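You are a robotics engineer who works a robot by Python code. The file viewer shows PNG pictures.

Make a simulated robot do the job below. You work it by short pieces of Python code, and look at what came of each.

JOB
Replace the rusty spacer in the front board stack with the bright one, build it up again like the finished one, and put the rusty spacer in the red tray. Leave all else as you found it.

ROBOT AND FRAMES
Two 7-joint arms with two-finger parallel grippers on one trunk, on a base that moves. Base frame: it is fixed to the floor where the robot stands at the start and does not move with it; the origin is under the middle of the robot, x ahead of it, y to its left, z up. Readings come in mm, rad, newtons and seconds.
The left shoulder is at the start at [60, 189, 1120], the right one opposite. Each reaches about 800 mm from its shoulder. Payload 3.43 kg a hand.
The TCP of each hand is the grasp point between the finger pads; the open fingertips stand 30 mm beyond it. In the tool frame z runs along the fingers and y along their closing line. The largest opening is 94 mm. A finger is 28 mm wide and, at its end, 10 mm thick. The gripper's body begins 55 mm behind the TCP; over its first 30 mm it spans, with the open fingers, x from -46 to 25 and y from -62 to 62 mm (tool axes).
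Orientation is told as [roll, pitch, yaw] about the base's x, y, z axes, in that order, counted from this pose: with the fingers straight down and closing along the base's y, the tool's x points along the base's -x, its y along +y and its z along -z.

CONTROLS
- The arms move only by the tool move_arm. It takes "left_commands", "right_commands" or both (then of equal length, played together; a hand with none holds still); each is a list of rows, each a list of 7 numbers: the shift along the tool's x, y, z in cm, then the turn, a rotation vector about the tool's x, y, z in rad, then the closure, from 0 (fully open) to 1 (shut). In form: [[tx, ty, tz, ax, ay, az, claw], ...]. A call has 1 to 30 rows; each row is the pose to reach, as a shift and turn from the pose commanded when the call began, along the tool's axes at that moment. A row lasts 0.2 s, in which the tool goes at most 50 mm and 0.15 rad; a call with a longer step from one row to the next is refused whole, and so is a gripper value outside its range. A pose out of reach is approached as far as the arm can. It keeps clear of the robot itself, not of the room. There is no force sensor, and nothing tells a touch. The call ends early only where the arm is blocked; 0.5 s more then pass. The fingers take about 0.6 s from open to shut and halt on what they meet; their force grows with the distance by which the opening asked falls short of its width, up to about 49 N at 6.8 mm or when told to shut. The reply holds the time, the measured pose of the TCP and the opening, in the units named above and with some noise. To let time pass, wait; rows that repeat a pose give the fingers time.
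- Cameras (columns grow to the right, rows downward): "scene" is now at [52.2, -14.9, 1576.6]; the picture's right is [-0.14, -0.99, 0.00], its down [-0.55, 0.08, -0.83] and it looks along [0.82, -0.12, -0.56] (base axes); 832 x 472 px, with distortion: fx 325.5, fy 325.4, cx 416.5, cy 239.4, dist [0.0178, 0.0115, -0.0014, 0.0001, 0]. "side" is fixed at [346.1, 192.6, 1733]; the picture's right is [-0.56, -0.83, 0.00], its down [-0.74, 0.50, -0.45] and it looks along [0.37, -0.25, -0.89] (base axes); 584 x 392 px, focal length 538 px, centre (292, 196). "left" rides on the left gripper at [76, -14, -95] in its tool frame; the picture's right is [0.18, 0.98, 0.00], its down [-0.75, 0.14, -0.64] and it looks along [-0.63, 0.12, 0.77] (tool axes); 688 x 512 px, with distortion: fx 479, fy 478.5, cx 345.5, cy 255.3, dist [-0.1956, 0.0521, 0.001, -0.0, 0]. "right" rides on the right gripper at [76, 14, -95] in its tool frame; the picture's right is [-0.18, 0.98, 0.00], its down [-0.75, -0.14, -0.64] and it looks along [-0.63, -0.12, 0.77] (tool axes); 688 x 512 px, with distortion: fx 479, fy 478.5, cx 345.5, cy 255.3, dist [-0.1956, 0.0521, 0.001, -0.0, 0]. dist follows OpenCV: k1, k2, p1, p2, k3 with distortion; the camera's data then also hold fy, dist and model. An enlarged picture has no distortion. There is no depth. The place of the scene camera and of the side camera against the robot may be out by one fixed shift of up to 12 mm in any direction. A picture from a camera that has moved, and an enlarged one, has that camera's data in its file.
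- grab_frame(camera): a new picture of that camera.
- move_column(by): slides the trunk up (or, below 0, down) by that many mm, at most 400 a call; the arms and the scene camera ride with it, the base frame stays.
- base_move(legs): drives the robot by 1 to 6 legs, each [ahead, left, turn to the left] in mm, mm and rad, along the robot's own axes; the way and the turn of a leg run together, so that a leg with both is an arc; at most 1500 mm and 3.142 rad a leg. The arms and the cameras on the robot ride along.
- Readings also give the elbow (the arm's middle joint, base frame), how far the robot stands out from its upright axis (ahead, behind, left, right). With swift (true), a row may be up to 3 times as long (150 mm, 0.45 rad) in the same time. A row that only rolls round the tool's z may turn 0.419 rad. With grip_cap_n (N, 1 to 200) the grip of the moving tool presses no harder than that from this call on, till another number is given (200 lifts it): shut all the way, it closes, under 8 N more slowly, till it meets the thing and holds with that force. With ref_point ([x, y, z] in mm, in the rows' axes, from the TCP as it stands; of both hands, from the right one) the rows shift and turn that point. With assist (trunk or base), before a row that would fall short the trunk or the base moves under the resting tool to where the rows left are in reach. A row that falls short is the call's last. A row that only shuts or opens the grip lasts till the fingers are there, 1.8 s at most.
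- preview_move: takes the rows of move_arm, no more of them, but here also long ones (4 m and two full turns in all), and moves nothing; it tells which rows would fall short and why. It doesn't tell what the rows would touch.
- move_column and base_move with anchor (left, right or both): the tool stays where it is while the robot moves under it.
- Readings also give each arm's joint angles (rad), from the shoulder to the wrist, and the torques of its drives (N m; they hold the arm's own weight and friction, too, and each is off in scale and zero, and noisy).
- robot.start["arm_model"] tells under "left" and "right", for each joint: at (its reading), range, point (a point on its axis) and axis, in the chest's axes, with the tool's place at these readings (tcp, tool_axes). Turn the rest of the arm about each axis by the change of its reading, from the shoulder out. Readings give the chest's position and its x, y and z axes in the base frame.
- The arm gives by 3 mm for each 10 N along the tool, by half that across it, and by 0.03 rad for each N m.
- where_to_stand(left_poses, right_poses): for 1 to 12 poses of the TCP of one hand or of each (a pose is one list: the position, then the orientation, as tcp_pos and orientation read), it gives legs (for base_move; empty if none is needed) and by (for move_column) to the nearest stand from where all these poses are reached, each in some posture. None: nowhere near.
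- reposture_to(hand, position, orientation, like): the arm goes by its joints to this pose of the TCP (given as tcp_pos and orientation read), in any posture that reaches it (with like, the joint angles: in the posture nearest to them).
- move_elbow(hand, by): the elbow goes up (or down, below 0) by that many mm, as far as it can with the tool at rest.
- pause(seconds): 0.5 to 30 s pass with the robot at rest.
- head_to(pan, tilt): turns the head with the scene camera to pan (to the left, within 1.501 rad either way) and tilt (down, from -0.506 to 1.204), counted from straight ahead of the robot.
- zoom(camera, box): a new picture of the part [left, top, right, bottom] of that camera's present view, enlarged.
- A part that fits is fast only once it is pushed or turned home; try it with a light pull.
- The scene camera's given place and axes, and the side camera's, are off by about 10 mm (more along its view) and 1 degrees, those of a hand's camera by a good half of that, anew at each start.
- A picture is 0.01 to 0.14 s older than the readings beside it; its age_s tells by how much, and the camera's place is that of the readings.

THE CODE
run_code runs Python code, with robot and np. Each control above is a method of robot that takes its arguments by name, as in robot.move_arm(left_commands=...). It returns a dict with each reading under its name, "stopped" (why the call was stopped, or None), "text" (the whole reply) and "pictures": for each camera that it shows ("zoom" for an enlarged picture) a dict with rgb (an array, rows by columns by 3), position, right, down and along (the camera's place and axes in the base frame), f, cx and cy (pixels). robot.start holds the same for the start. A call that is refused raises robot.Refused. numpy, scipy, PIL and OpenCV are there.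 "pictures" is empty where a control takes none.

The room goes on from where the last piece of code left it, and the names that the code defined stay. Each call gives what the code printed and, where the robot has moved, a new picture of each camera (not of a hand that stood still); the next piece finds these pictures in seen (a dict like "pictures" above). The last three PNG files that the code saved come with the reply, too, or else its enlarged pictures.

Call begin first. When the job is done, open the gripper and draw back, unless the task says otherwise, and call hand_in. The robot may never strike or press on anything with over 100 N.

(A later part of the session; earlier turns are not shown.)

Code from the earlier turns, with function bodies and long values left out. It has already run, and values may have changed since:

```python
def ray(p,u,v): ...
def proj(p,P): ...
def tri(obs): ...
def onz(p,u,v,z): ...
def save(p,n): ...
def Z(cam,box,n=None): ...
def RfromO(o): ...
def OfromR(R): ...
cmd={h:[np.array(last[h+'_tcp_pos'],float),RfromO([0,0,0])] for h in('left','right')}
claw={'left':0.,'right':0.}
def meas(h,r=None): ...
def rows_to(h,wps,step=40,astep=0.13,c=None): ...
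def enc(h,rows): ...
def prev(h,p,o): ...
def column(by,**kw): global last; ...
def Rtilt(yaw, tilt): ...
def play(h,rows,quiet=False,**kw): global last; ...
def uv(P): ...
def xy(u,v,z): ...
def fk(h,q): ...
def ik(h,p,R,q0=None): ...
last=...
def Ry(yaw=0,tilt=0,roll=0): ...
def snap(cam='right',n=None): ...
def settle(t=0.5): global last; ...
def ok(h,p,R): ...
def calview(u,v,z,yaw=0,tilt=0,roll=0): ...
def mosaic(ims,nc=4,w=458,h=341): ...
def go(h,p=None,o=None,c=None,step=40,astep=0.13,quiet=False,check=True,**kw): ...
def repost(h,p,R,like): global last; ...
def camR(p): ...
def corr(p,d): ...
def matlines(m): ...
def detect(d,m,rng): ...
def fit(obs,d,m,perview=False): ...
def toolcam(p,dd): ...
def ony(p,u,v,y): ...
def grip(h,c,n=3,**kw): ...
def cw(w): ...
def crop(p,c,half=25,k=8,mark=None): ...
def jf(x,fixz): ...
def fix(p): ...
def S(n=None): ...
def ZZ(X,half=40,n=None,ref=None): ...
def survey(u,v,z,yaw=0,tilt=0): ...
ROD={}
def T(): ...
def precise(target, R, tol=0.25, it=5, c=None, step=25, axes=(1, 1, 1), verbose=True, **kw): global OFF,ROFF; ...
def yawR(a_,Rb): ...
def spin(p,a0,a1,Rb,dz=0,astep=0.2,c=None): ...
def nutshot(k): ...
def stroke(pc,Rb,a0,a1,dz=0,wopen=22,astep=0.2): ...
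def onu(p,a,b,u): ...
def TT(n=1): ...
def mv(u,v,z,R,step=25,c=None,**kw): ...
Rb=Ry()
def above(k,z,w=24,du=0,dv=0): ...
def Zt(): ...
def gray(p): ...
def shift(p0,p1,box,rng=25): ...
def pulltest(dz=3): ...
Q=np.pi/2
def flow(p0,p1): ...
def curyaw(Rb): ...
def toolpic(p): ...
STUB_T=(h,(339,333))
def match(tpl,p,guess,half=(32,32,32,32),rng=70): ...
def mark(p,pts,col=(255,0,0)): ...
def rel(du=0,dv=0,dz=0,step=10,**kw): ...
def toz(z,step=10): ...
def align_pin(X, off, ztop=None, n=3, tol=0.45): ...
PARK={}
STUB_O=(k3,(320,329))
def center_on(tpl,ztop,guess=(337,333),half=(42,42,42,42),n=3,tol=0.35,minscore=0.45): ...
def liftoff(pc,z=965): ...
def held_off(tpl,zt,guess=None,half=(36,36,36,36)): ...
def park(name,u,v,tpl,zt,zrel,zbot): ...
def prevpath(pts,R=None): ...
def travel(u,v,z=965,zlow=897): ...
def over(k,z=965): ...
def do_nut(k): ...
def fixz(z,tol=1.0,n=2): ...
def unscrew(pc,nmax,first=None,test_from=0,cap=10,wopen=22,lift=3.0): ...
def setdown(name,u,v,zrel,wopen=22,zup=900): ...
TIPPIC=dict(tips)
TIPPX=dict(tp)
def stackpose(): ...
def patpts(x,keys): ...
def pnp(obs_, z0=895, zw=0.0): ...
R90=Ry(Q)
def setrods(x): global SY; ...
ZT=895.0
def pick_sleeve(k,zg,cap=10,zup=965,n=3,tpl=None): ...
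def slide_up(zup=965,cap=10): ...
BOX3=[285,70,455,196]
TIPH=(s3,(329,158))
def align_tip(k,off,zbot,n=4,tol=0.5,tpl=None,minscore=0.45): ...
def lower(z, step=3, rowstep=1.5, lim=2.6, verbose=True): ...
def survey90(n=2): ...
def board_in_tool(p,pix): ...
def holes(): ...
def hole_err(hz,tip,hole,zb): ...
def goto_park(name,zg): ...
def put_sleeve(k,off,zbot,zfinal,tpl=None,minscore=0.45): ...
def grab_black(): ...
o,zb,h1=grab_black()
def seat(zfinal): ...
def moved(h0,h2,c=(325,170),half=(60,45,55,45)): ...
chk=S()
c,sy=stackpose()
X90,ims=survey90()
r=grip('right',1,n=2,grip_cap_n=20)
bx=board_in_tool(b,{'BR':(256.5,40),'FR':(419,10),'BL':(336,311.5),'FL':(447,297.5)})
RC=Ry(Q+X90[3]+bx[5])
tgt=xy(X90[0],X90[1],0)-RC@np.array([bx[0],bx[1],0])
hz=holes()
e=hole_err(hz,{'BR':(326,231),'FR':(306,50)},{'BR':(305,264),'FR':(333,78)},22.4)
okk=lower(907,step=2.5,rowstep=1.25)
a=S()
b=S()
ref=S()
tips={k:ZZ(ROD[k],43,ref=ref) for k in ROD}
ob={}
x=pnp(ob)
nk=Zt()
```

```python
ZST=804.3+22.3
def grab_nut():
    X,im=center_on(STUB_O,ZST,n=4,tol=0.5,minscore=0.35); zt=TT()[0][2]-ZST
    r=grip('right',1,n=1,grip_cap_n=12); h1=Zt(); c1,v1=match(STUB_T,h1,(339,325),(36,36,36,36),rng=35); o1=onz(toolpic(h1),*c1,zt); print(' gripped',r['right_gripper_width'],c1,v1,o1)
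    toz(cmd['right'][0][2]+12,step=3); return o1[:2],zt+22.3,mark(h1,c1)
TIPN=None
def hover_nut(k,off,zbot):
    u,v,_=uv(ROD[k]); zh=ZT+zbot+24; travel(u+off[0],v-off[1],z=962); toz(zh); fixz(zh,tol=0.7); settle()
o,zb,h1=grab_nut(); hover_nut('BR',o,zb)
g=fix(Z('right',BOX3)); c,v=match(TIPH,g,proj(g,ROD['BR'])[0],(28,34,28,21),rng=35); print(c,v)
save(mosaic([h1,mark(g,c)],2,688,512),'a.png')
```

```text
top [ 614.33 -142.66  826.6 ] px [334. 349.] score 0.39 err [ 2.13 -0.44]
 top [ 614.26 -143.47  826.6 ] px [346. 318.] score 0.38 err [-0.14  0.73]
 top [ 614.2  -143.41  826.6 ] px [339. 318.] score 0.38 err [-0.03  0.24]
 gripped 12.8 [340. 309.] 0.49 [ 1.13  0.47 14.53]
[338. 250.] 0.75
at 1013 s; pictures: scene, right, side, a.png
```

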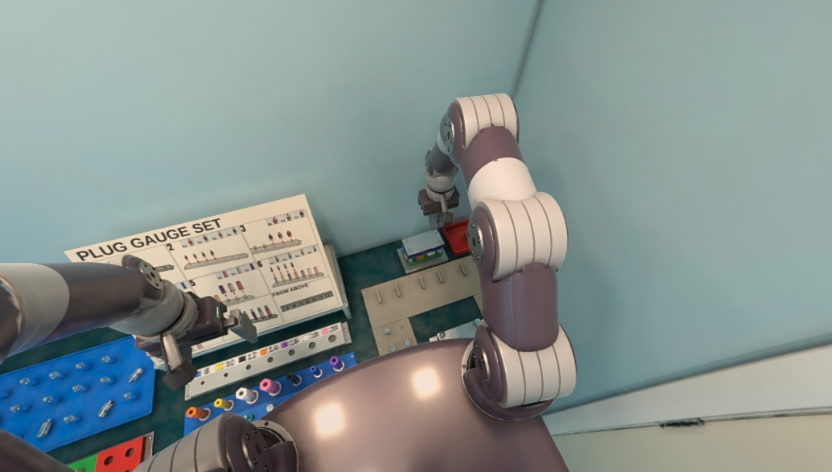

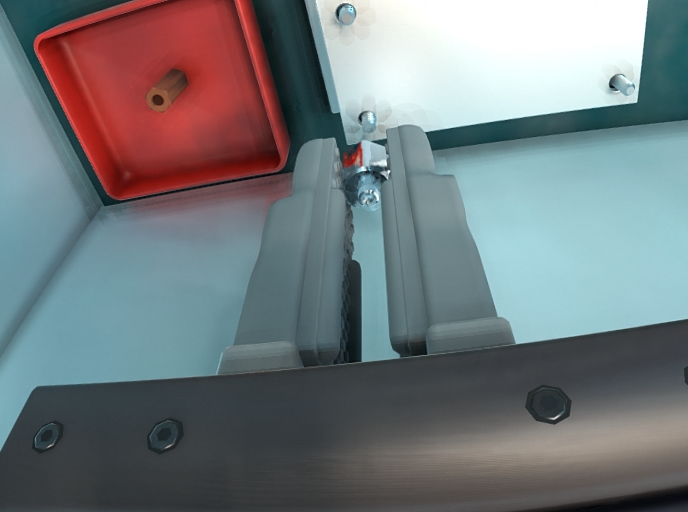

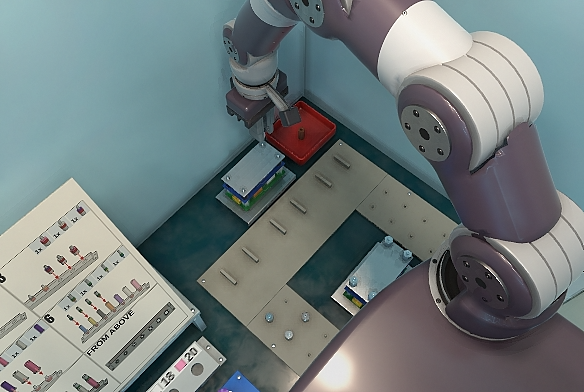

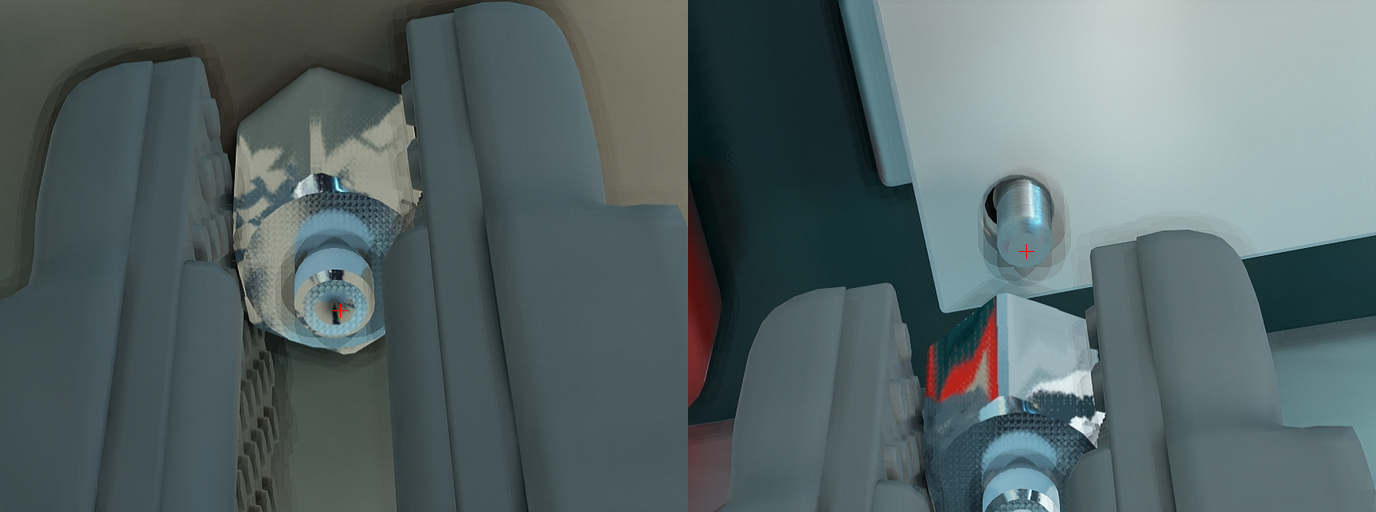

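```python
TIPN=(g,(337,250))
def start_nut(k,off,zbot):
    Xp,im=align_tip(k,off,zbot,tpl=TIPN,minscore=0.45); h0=Zt()
    toz(ZT+zbot+3.5,step=5); settle()
    okk=lower(888.2+zbot,step=2,rowstep=1); P=TT()[0]; h2=Zt(); print(' rest at',uv(P),'nut bottom',P[2]-zbot,last['right_joint torques'])
    return okk,im,h0,h2
o=np.array([1.15,0.2]); zb=36.0
okk,im,h0,h2=start_nut('BR',o,zb)
save(mosaic([im,h0,h2],3,516,384),'a.png')
```

```text
tip [ 787.2 -258.8  895. ] score 1.0 err [1.6  0.77]
 tip [ 787.11 -258.74  895.  ] score 0.99 err [0.65 0.92]
 tip [ 787.1  -258.16  895.  ] score 0.98 err [-0.77 -0.01]
 tip [ 787.02 -257.45  895.  ] score 0.98 err [-0.52 -0.45]
 lower 932:+0.6/-14.9 930:+0.8/-15.1 928:+0.7/-14.8 926:+0.5/-14.7 924:+0.3/-16.1 924:+0.6/-14.7
 rest at [ 789.12 -258.17  924.84] nut bottom 888.8407433841401 [-0.59, -14.74, -9.9, -4.75, 0.21, 0.01, 0.03]
at 1022 s; pictures: scene, right, side, a.png
```

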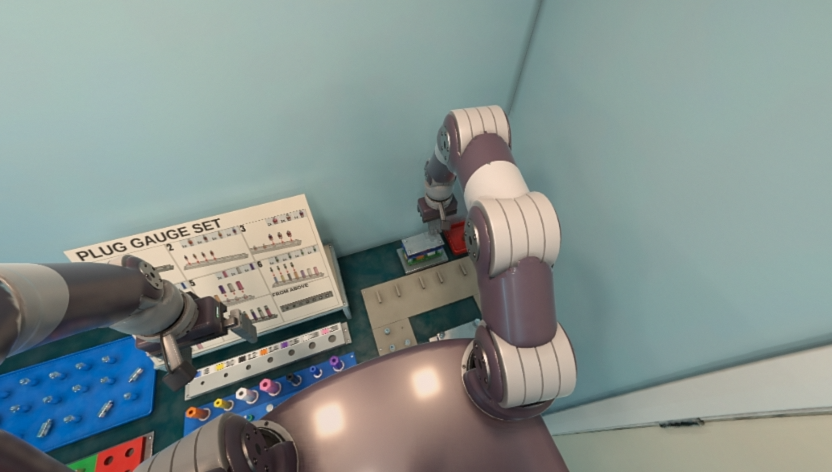

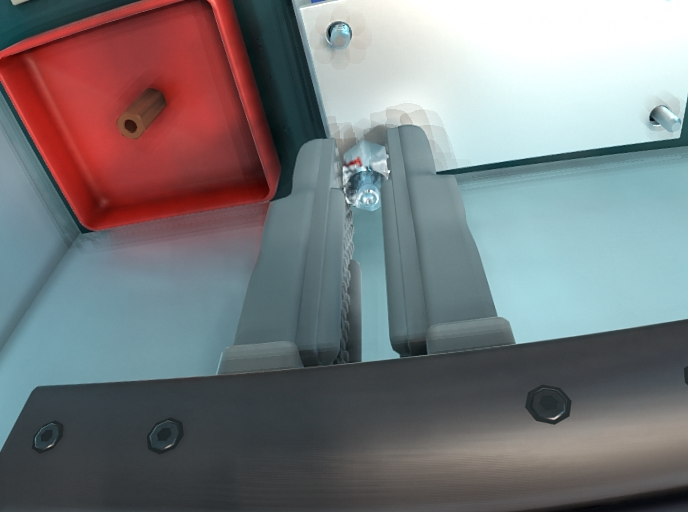

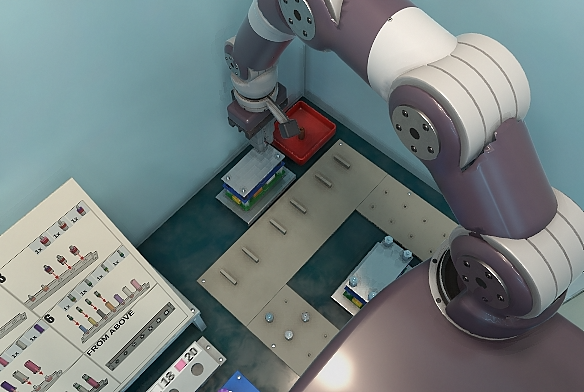

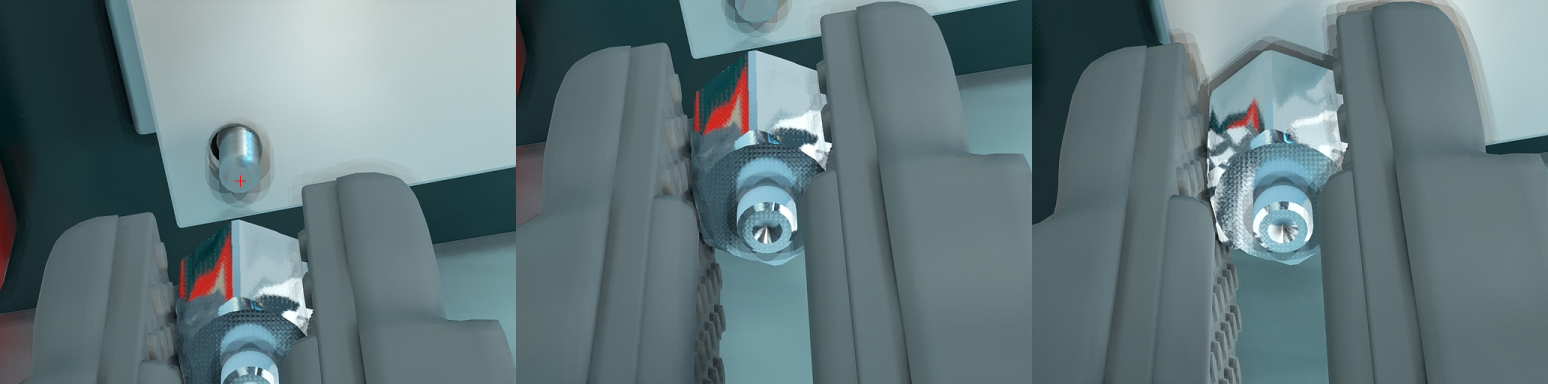

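```python
def first_turn(off,press=1.2):
    rel(dz=-press,step=1); p=cmd['right'][0].copy(); o3=np.array([off[0],off[1],0]); ax=p+Rb@o3; n=8
    rows=[(ax-yawR(-Q*i/n,Rb)@o3+[0,0,-0.25*i/n],yawR(-Q*i/n,Rb),1.0) for i in range(1,n+1)]
    r=play('right',rows,quiet=True); print(' first turn',uv(TT()[0]),'cmd',uv(cmd['right'][0]),r['right_gripper_width'],r['right_joint torques'])
    return ax+[0,0,-0.25]
def screw(pc,n,cap=12,wopen=22,fine=False,dzs=0.5):
    for i in range(n):
        if claw['right']==1: grip('right',cw(wopen),n=2)
        spin(pc,curyaw(Rb),Q,Rb,astep=0.4)
        r=grip('right',1,n=1,grip_cap_n=cap); w0=r['right_gripper_width']; log=[]; m=8 if fine else 1
        for j in range(m):
            r=spin(pc,Q-np.pi*j/m,Q-np.pi*(j+1)/m,Rb,dz=-dzs/m,astep=0.2 if fine else 0.25); pc=pc-[0,0,dzs/m]; w=r['right_gripper_width']; t7=r['right_joint torques'][6]; log.append(f'{w}/{t7}')
            if w>w0+0.6: print(' stroke',i,'w0',w0,' '.join(log),'TIGHT at yaw',round(curyaw(Rb),2),uv(meas('right')[0])); return True,pc
        print(' stroke',i,'w0',w0,' '.join(log),uv(meas('right')[0]),r['right_joint torques'][1])
    return False,pc
pc=first_turn(o)
t,pc=screw(pc,2)
f0=S(); t0=last['right_joint torques'][1]; go('right',pc+[0,0,3.5],quiet=True); f1=S(); print('pull',flow(f0,f1),t0,last['right_joint torques'][1]); go('right',pc,quiet=True)
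```

```text
first turn [ 786.59 -259.77  924.72] cmd [ 787.43 -258.71  922.75] 12.8 [-1.23, -13.63, -8.58, -4.07, 0.2, -0.09, 0.12]
 stroke 0 w0 12.4 12.4/0.08 [ 787.17 -258.23  922.6 ] -14.96
 stroke 1 w0 13.0 13.0/0.07 [ 785.81 -258.71  923.8 ] -14.77
pull [-0.03 -0.82] -14.77 -18.52
at 1039 s; pictures: scene, right, side
```

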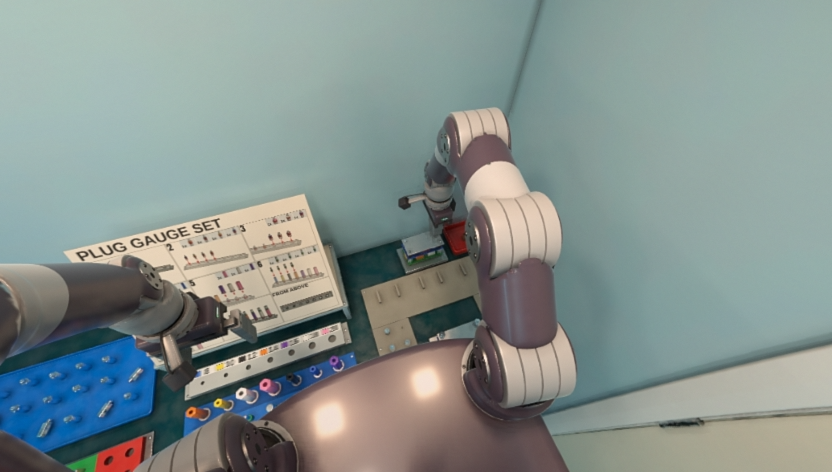

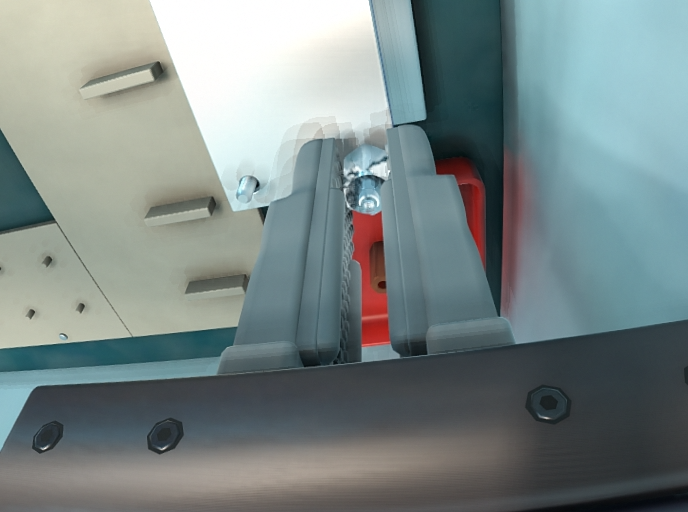

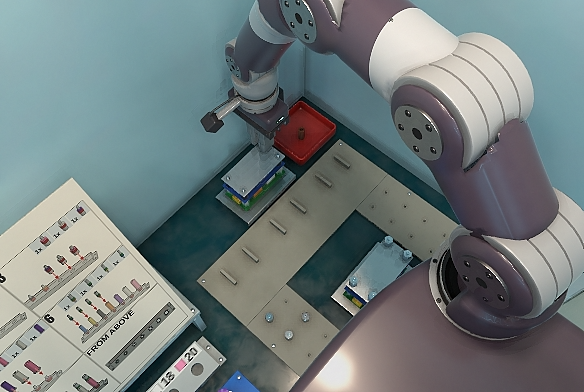

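```python
t,pc=screw(pc,4)
if not t: t,pc=screw(pc,4,cap=15,fine=True)
print(t)
```

```text
stroke 0 w0 12.8 12.8/0.04 [ 786.88 -258.98  921.9 ] -15.48
 stroke 1 w0 12.6 12.6/0.11 [ 786.49 -258.47  921.6 ] -15.09
 stroke 2 w0 12.8 12.8/0.1 [ 787.49 -258.62  920.7 ] -14.18
 stroke 3 w0 12.9 12.9/0.1 [ 785.84 -257.79  920.  ] -15.4
 stroke 0 w0 12.4 12.4/0.1 12.4/0.11 12.4/0.1 12.4/0.11 12.4/0.04 12.4/0.13 12.4/0.15 12.4/0.11 [ 787.12 -259.66  919.2 ] -15.1
 stroke 1 w0 12.4 12.4/0.17 12.4/0.15 12.4/0.16 12.4/0.18 12.4/0.14 12.8/0.2 14.2/0.12 TIGHT at yaw -1.18 [ 786.83 -258.35  918.5 ]
True
at 1086 s; pictures: scene, right, side
```

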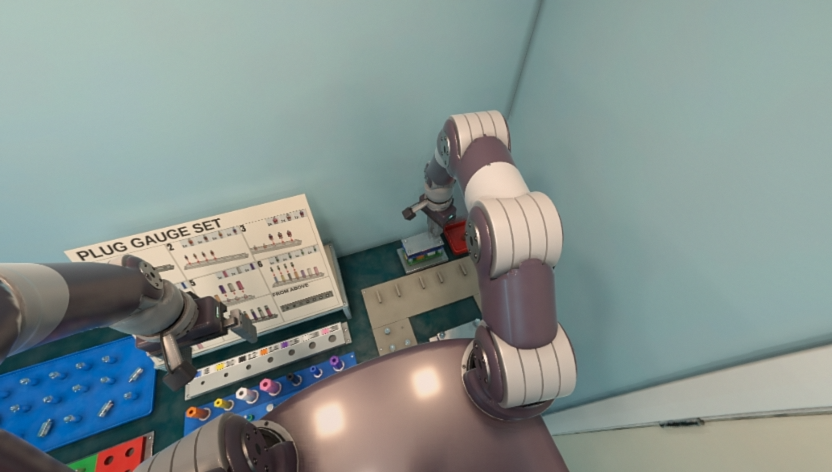

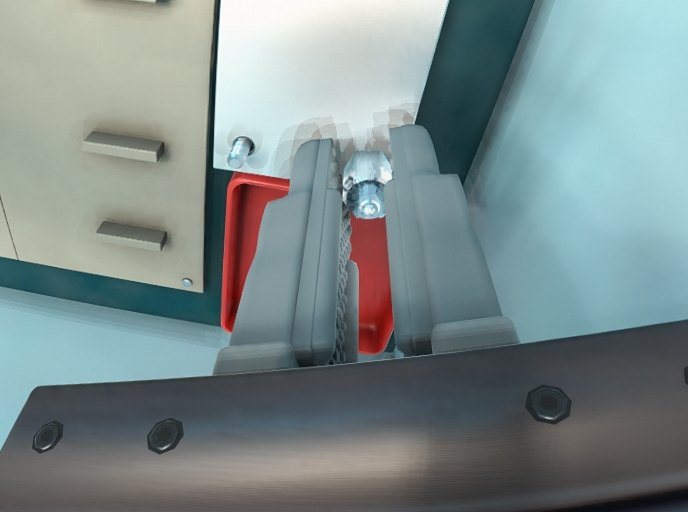

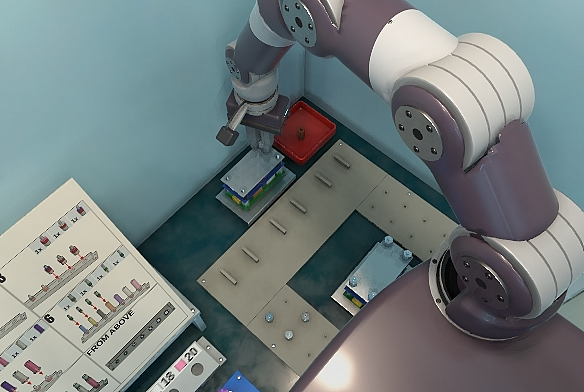

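```python
PH={}
def leave_nut(k,pc):
    grip('right',cw(22),n=2); spin(pc,curyaw(Rb),0,Rb,astep=0.4); settle(); a=Zt(); PH[k]=(a,pc.copy()); toz(962,step=12); return a
out=[leave_nut('BR',pc)]
NUT_P=(nk,(343,347))
def grab_nut():
    X,im=center_on(NUT_P,ZST,n=4,tol=0.5,minscore=0.45,half=(60,100,60,45)); zt=TT()[0][2]-ZST; h0=Zt(); c0,v0=match(NUT_P,h0,(339,325),(60,100,60,45),rng=45)
    r=grip('right',1,n=1,grip_cap_n=12); h1=Zt(); c1,v1=match((h0,tuple(c0.astype(int))),h1,c0,(42,60,42,42),rng=35); o1=onz(toolpic(h1),*c1,zt); print(' gripped',r['right_gripper_width'],c1,v1,o1)
    toz(cmd['right'][0][2]+14,step=3); return o1[:2],zt+21.5,mark(h1,c1)
def fit_nut(k):
    goto_park('n'+k,841.0); o,zb,h1=grab_nut(); hover_nut(k,o,zb)
    okk,im,h0,h2=start_nut(k,o,zb); return o,okk,[h1,im,h0,h2]
o,okk,ims=fit_nut('FL'); print(okk)
save(mosaic(out+ims,5,344,256),'a.png')
```

```text
top [576.07 -44.85 826.6 ] px [361. 343.] score 0.97 err [2.15 1.4 ]
 top [574.   -44.16 826.6 ] px [331. 326.] score 0.88 err [-0.71 -0.22]
 top [574.   -44.17 826.6 ] px [331. 326.] score 0.88 err [-0.71 -0.22]
 top [575.85 -45.05 826.6 ] px [338. 343.] score 0.95 err [ 0.98 -0.01]
 gripped 12.6 [339. 342.] 0.91 [-0.95  0.06 13.75]
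 tip [ 746.51 -167.53  895.  ] score 0.83 err [0.73 1.04]
 tip [ 747.98 -168.52  895.  ] score 0.8 err [ 0.45 -0.38]
 tip [ 748.06 -168.05  895.  ] score 0.81 err [-0.19  0.52]
 tip [ 747.97 -168.16  895.  ] score 0.8 err [-0.37  0.02]
 lower 932:-1.1/-13.7 930:+0.3/-13.0 928:+0.3/-12.8 926:-0.5/-13.0 924:+0.7/-12.8 923:+1.0/-13.3
 rest at [ 745.21 -166.95  924.49] nut bottom 889.2380409816287 [-0.33, -13.26, -8.85, -3.83, 0.0, 0.1, 0.12]
True
at 1119 s; pictures: scene, right, side, a.png
```

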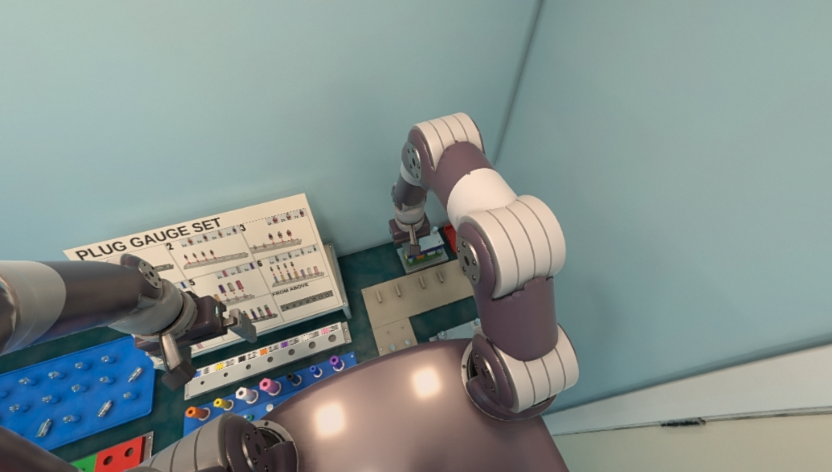

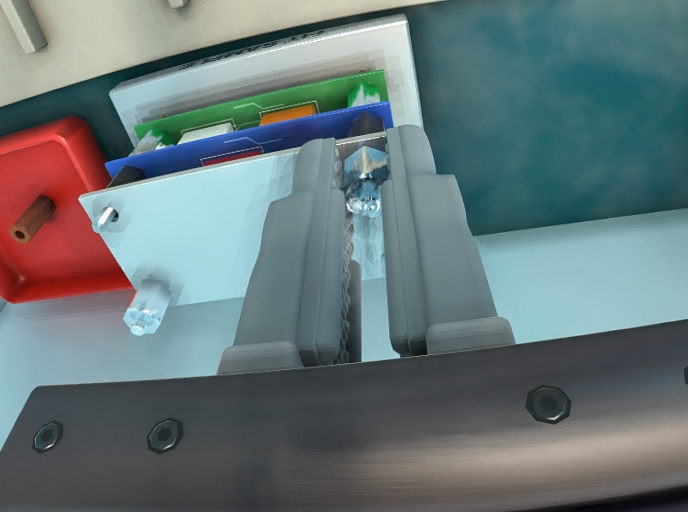

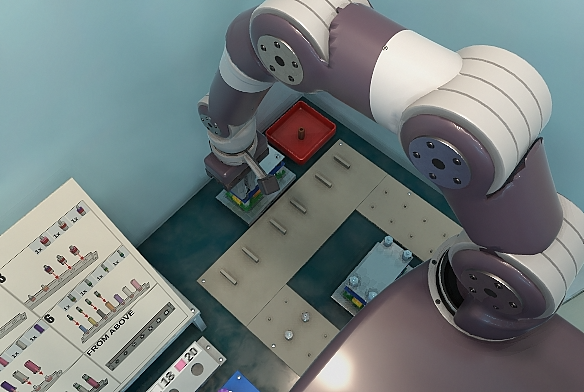

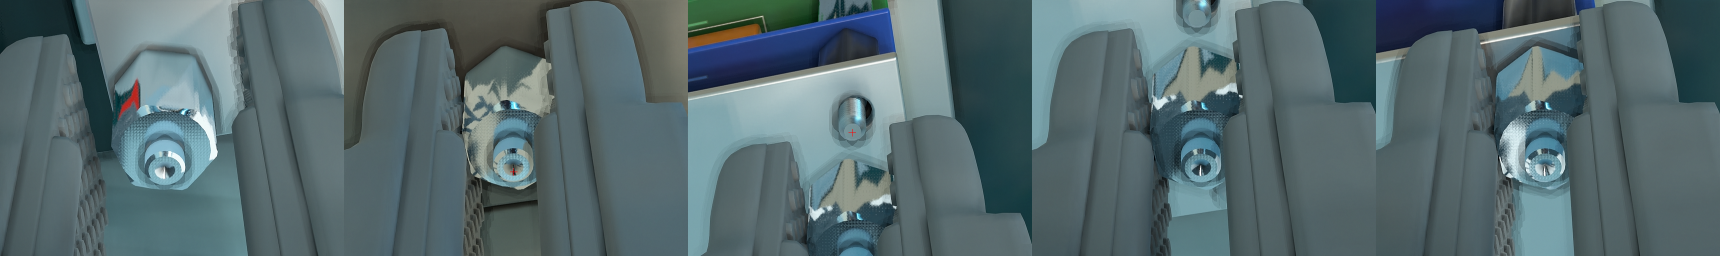

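```python
def run_down(k,o):
    pc=first_turn(o); t,pc=screw(pc,2); assert not t
    f0=S(); t0=last['right_joint torques'][1]; go('right',pc+[0,0,3.5],quiet=True); f1=S(); fl=flow(f0,f1); t1=last['right_joint torques'][1]; print(' pull',fl,t0,t1); go('right',pc,quiet=True)
    if t1>t0-1.8 and fl[1]<-1.5: raise RuntimeError('thread not caught')
    t,pc=screw(pc,4)
    if not t: t,pc=screw(pc,4,cap=15,fine=True)
    assert t
    return leave_nut(k,pc)
out=[run_down('FL',o)]
o,okk,ims=fit_nut('FR'); print(okk)
save(mosaic(out+ims,5,344,256),'a.png')
```

```text
first turn [ 746.06 -166.91  924.25] cmd [ 747.53 -165.44  922.  ] 13.0 [-2.08, -12.38, -9.29, -4.75, 0.33, -0.59, 0.07]
 stroke 0 w0 12.8 12.5/0.04 [ 746.7  -167.58  920.7 ] -15.27
 stroke 1 w0 12.6 12.6/0.09 [ 745.9  -167.06  921.  ] -14.27
 pull [0.21 0.61] -14.27 -17.48
 stroke 0 w0 12.7 12.7/0.07 [ 747.  -166.   921.5] -12.66
 stroke 1 w0 12.5 12.5/0.12 [ 747.37 -165.37  919.7 ] -13.12
 stroke 2 w0 12.6 12.6/0.12 [ 745.37 -167.13  919.  ] -13.15
 stroke 3 w0 12.7 12.7/0.08 [ 747.58 -166.98  918.3 ] -12.8
 stroke 0 w0 12.7 12.7/0.04 12.7/0.14 12.7/0.09 12.7/0.12 12.7/0.11 12.7/0.15 12.7/0.14 12.7/0.15 [ 746.98 -166.1   918.3 ] -12.13
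 stroke 1 w0 12.9 12.9/0.18 12.9/0.18 12.9/0.21 12.9/0.21 12.9/0.24 13.4/0.24 14.2/0.13 TIGHT at yaw -1.18 [ 746.51 -166.7   917.9 ]
 top [530.62 -45.14 826.6 ] px [349. 349.] score 0.95 err [1.77 0.61]
 top [529.65 -43.88 826.6 ] px [331. 315.] score 0.75 err [-1.14 -0.14]
 top [529.9  -44.46 826.6 ] px [338. 336.] score 0.91 err [0.74 0.03]
 top [530.69 -45.23 826.6 ] px [337. 330.] score 0.86 err [0.05 0.07]
 gripped 12.6 [335. 328.] 0.9 [-0.01 -0.05 14.08]
 tip [ 750.02 -259.54  895.  ] score 0.87 err [0.85 2.01]
 tip [ 748.61 -258.24  895.  ] score 0.91 err [-0.05 -0.16]
 lower STOP ['932:-0.6/-13.7', '930:-0.4/-13.8', '928:+1.2/-13.0', '926:+3.2/-10.4']
 rest at [ 748.33 -257.83  929.24] nut bottom 893.6586766150925 [-1.7, -10.41, -7.29, -3.66, 0.22, -0.11, 0.07]
False
at 1216 s; pictures: scene, right, side, a.png
```

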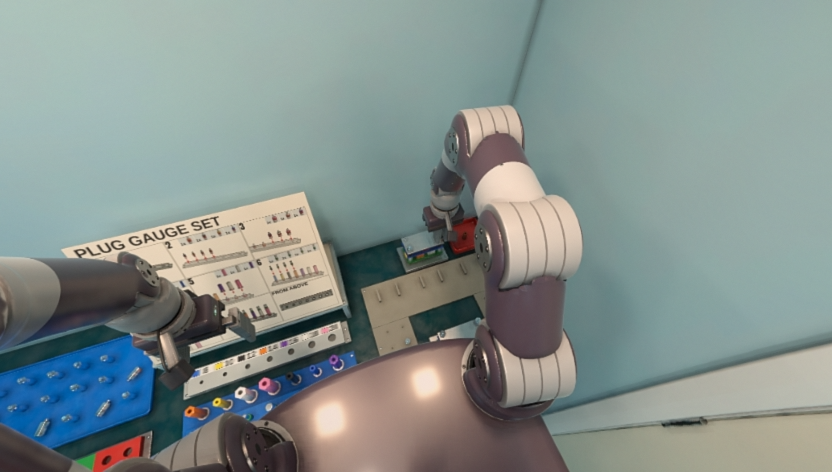

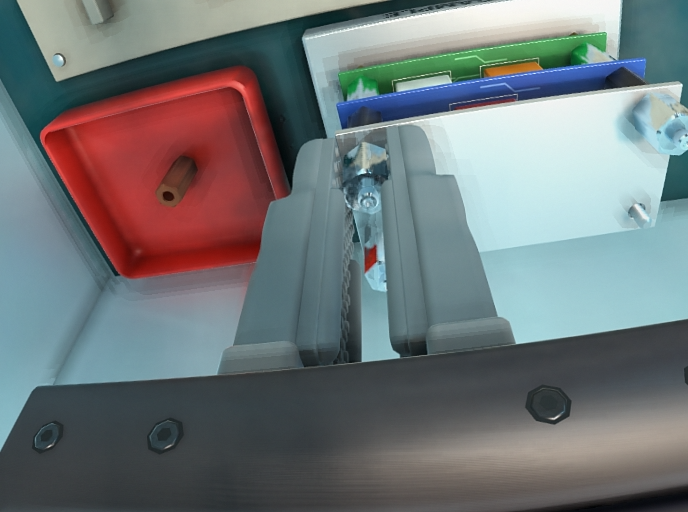

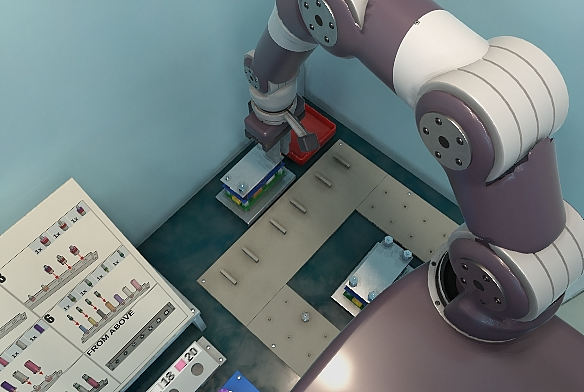

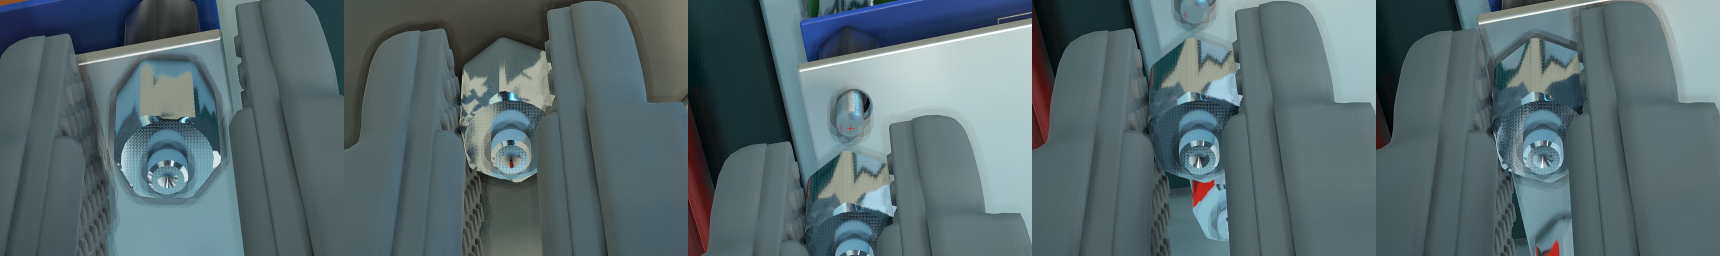

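```python
toz(935,step=3); toz(955,step=8); fixz(955,tol=0.7); settle(); h=Zt(); g=fix(Z('right',BOX3))
c,v=match(TIPN,g,proj(g,ROD['FR'])[0],(28,34,28,21),rng=35); print(c,v)
save(mosaic([h,mark(g,c)],2,688,512),'a.png')
```

```text
[317. 262.] 0.9
at 1219 s; pictures: scene, right, side, a.png
```

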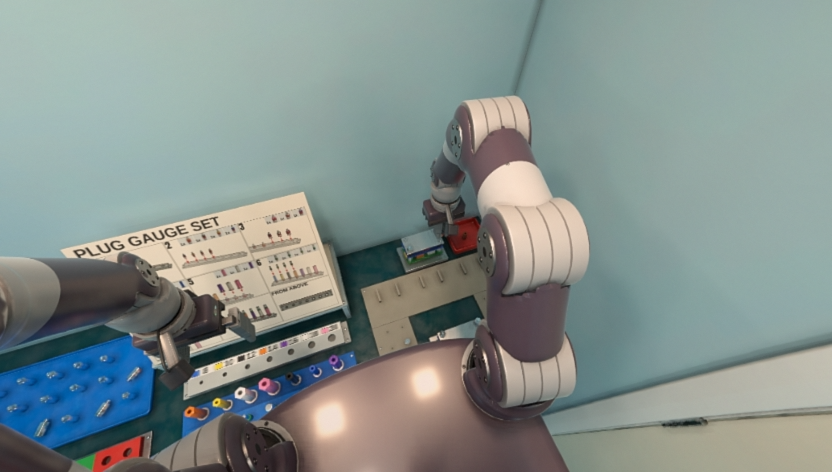

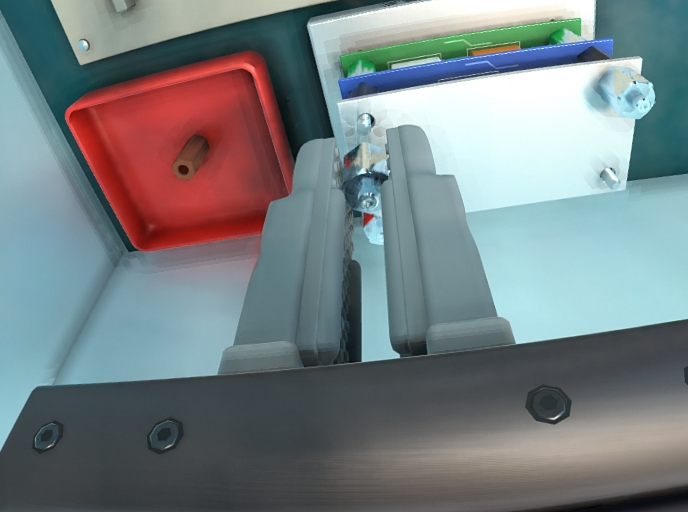

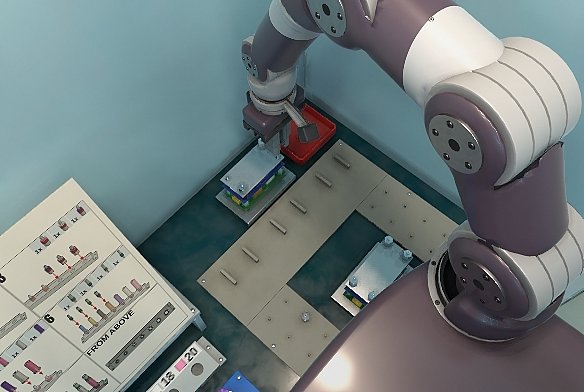

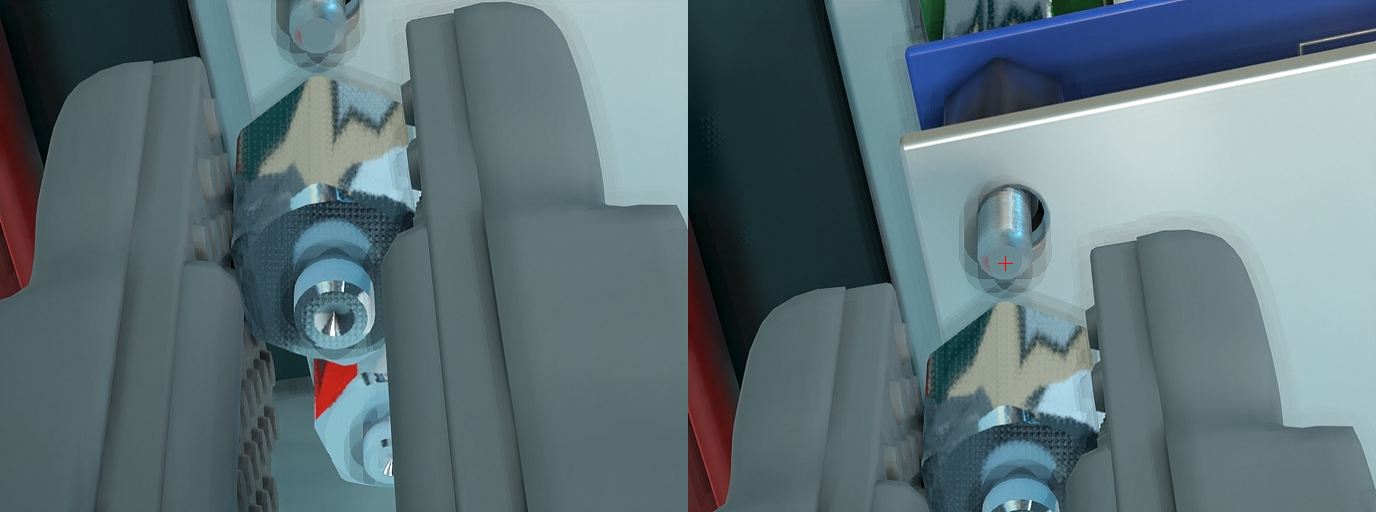

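```python
o=onz(toolpic(h),336,319,14.1)[:2]; print(o,onz(toolpic(h),318,76,35.6)); zb=35.6
toz(ZT+zb+24); okk,im,h0,h2=start_nut('FR',o,zb); print(okk)
save(mosaic([im,h0,h2],3,400,298),'a.png')
```

```text
[0.67 0.13] [ 7.75  0.27 35.6 ]
 tip [ 749.31 -258.76  895.  ] score 0.9 err [ 1.22 -1.01]
 tip [ 748.79 -258.47  895.  ] score 0.9 err [0.13 0.15]
 lower 932:-0.3/-13.5 930:-0.4/-13.6 928:+1.1/-12.1 926:-0.4/-13.3 924:+1.3/-13.3 924:-0.9/-14.3
 rest at [ 748.89 -259.22  922.89] nut bottom 887.2870656537159 [-0.1, -14.33, -9.01, -3.78, 0.11, 0.02, 0.02]
True
at 1226 s; pictures: scene, right, side, a.png
```

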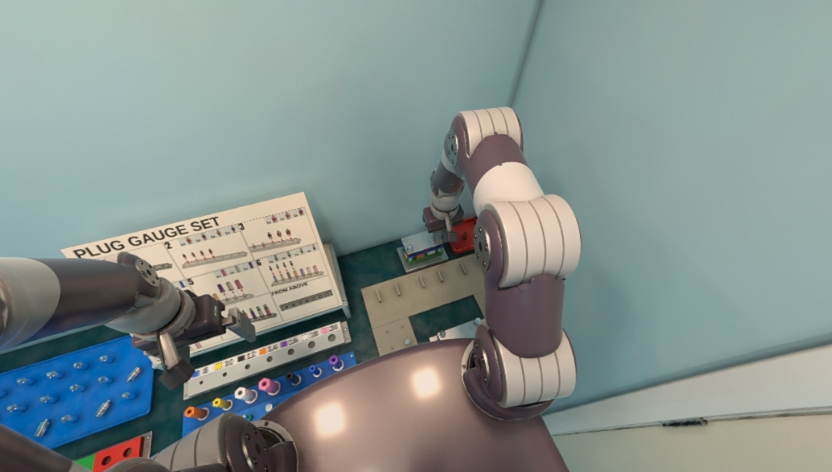

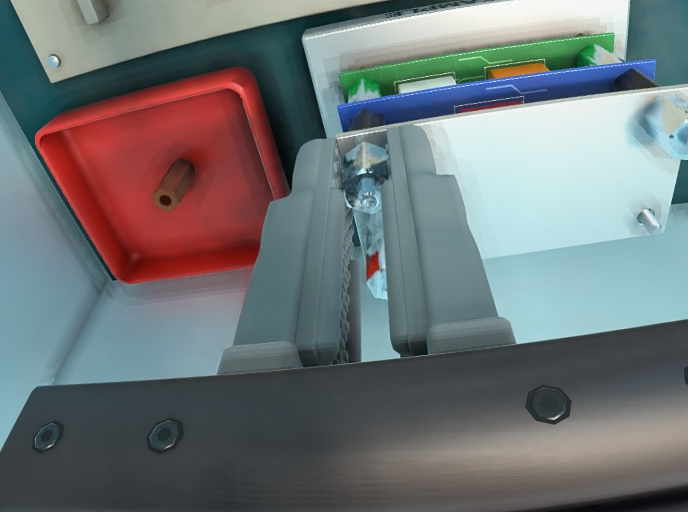

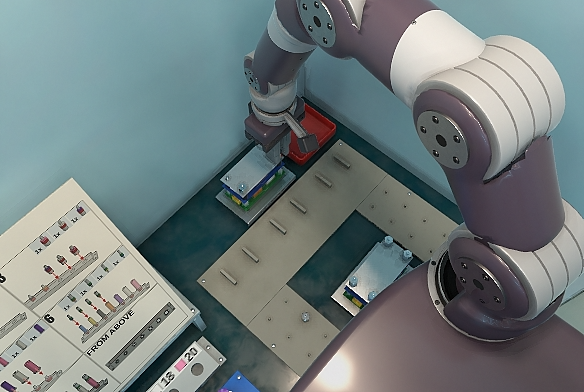

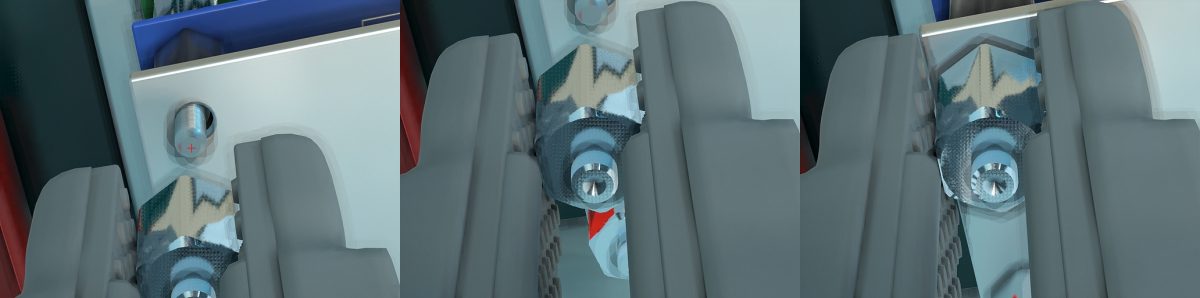

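```python
a=run_down('FR',o)
goto_park('nBL',841.0); o,zb,h1=grab_nut(); hover_nut('BL',o,zb)
h=Zt(); g=fix(Z('right',BOX3)); c,v=match(TIPN,g,proj(g,ROD['BL'])[0],(28,34,28,21),rng=35); print(c,v,o,zb)
save(mosaic([h,mark(g,c)],2,688,512),'a.png')
```

```text
first turn [ 748.84 -260.71  922.84] cmd [ 749.3  -258.99  922.35] 12.6 [-0.96, -12.64, -8.13, -3.56, 0.08, -0.08, 0.09]
 stroke 0 w0 12.7 12.7/0.02 [ 748.14 -259.02  922.4 ] -14.43
 stroke 1 w0 12.7 12.7/0.1 [ 747.93 -257.83  921.7 ] -12.5
 pull [0.63 0.33] -12.5 -16.69
 stroke 0 w0 13.0 13.0/0.07 [ 748.25 -258.22  920.1 ] -14.42
 stroke 1 w0 12.5 12.5/0.1 [ 747.66 -258.49  920.3 ] -14.57
 stroke 2 w0 12.9 12.9/0.1 [ 747.34 -258.92  919.8 ] -13.39
 stroke 3 w0 12.6 12.6/0.06 [ 747.33 -257.78  920.2 ] -12.74
 stroke 0 w0 12.8 12.8/0.08 12.8/0.08 12.8/0.08 12.8/0.08 12.8/0.05 12.8/0.09 12.8/0.09 12.8/0.07 [ 748.17 -258.1   918.3 ] -14.55
 stroke 1 w0 12.6 12.6/0.1 12.6/0.08 12.6/0.16 12.6/0.15 12.6/0.17 12.6/0.22 12.6/0.19 13.1/0.26 [ 748.46 -259.41  917.6 ] -12.53
 stroke 2 w0 13.2 14.3/0.08 TIGHT at yaw 1.18 [ 747.75 -259.34  917.6 ]
 top [529.94 -86.11 826.6 ] px [354. 338.] score 0.97 err [1.75 0.98]
 top [530.24 -86.02 826.6 ] px [331. 317.] score 0.89 err [-0.19 -0.28]
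 gripped 12.5 [335. 319.] 0.91 [ 0.14 -0.02 14.94]
[331. 259.] 0.86 [ 0.14 -0.02] 36.435520013622636
at 1319 s; pictures: scene, right, side, a.png
```

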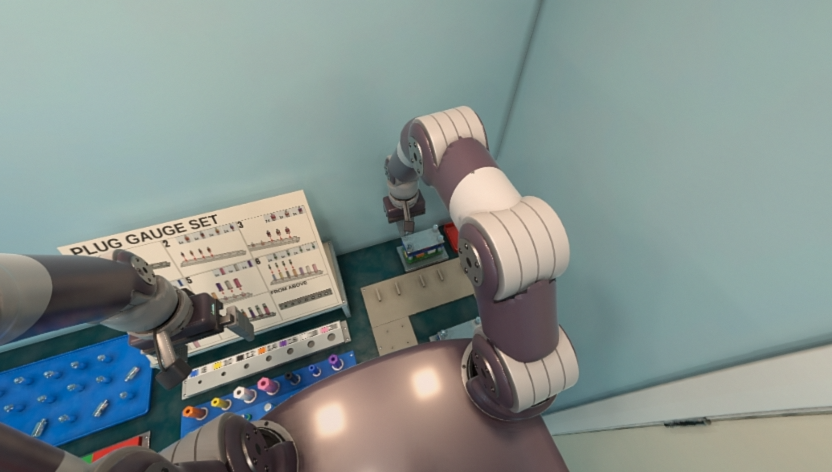

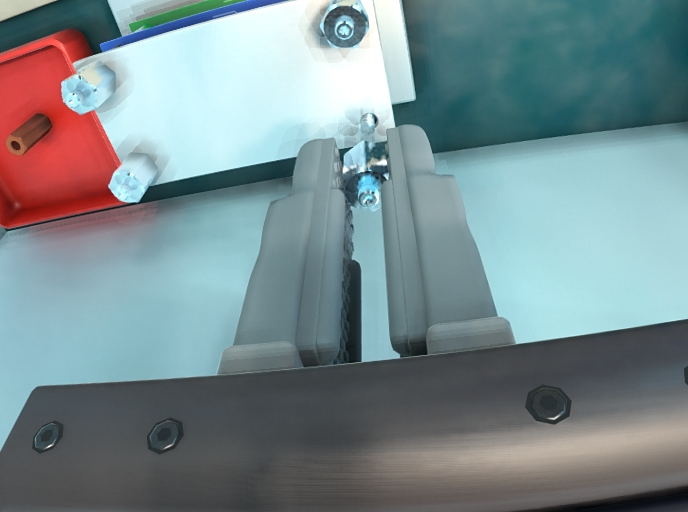

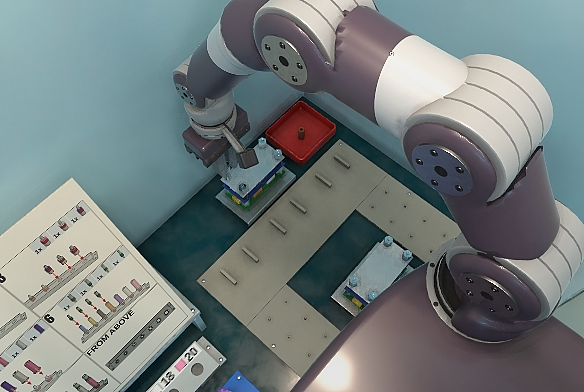

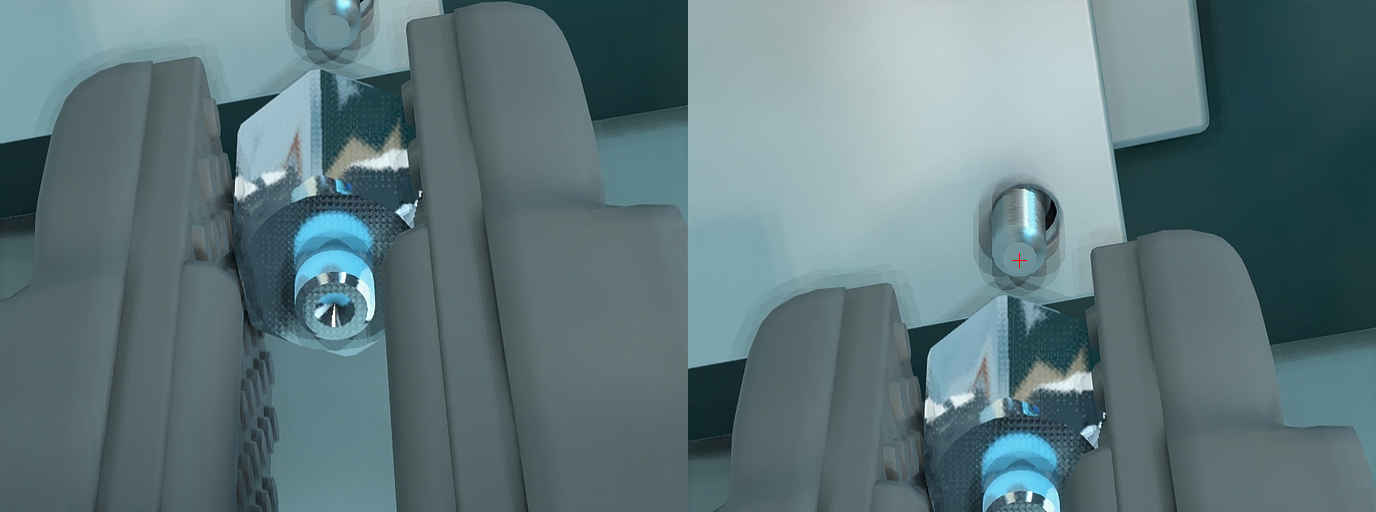

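```python
o=onz(toolpic(h),335,311,14.7)[:2]; print(o); zb=36.2
okk,im,h0,h2=start_nut('BL',o,zb); print(okk); ims=[im,h0,h2]
if okk: ims.append(run_down('BL',o))
save(mosaic(ims,4,400,298),'a.png')
```

```text
[0.92 0.11]
 tip [ 784.19 -165.51  895.  ] score 0.85 err [1.67 0.16]
 tip [ 785.03 -167.15  895.  ] score 0.86 err [0.47 0.87]
 tip [ 786.05 -167.58  895.  ] score 0.84 err [ 0.79 -0.12]
 tip [ 785.93 -167.66  895.  ] score 0.85 err [ 0.69 -0.1 ]
 lower 933:+1.9/-13.9 931:+2.4/-14.1 929:+1.7/-14.4 927:+1.7/-13.9 925:+1.3/-14.1 924:+1.5/-14.5
 rest at [ 785.04 -165.77  925.91] nut bottom 889.708679074567 [-0.6, -14.54, -9.68, -4.46, 0.11, 0.03, 0.05]
True
 first turn [ 785.45 -167.9   924.44] cmd [ 786.16 -166.67  922.95] 12.7 [-1.28, -15.49, -11.17, -5.47, 0.24, -0.08, 0.06]
 stroke 0 w0 12.8 12.8/0.1 [ 784.25 -166.92  924.3 ] -14.9
 stroke 1 w0 12.7 12.7/0.11 [ 784.08 -166.77  924.2 ] -13.3
 pull [0.4  0.16] -13.3 -17.48
 stroke 0 w0 12.8 12.8/0.01 [ 785.83 -165.98  922.6 ] -14.29
 stroke 1 w0 12.6 12.8/0.1 [ 784.93 -166.68  923.  ] -14.66
 stroke 2 w0 12.5 12.5/0.06 [ 784.42 -167.48  922.  ] -13.44
 stroke 3 w0 12.9 12.9/0.12 [ 784.82 -164.69  923.3 ] -13.95
 stroke 0 w0 12.6 12.6/0.06 12.6/0.03 12.6/0.05 12.6/0.11 12.6/0.07 12.6/0.08 12.6/0.09 12.6/0.04 [ 784.67 -165.68  921.3 ] -14.56
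 stroke 1 w0 12.7 12.7/0.06 12.7/0.13 12.7/0.08 12.7/0.16 12.7/0.16 12.7/0.18 13.3/0.23 TIGHT at yaw -1.18 [ 784.14 -164.93  920.8 ]
at 1397 s; pictures: scene, right, side, a.png
```

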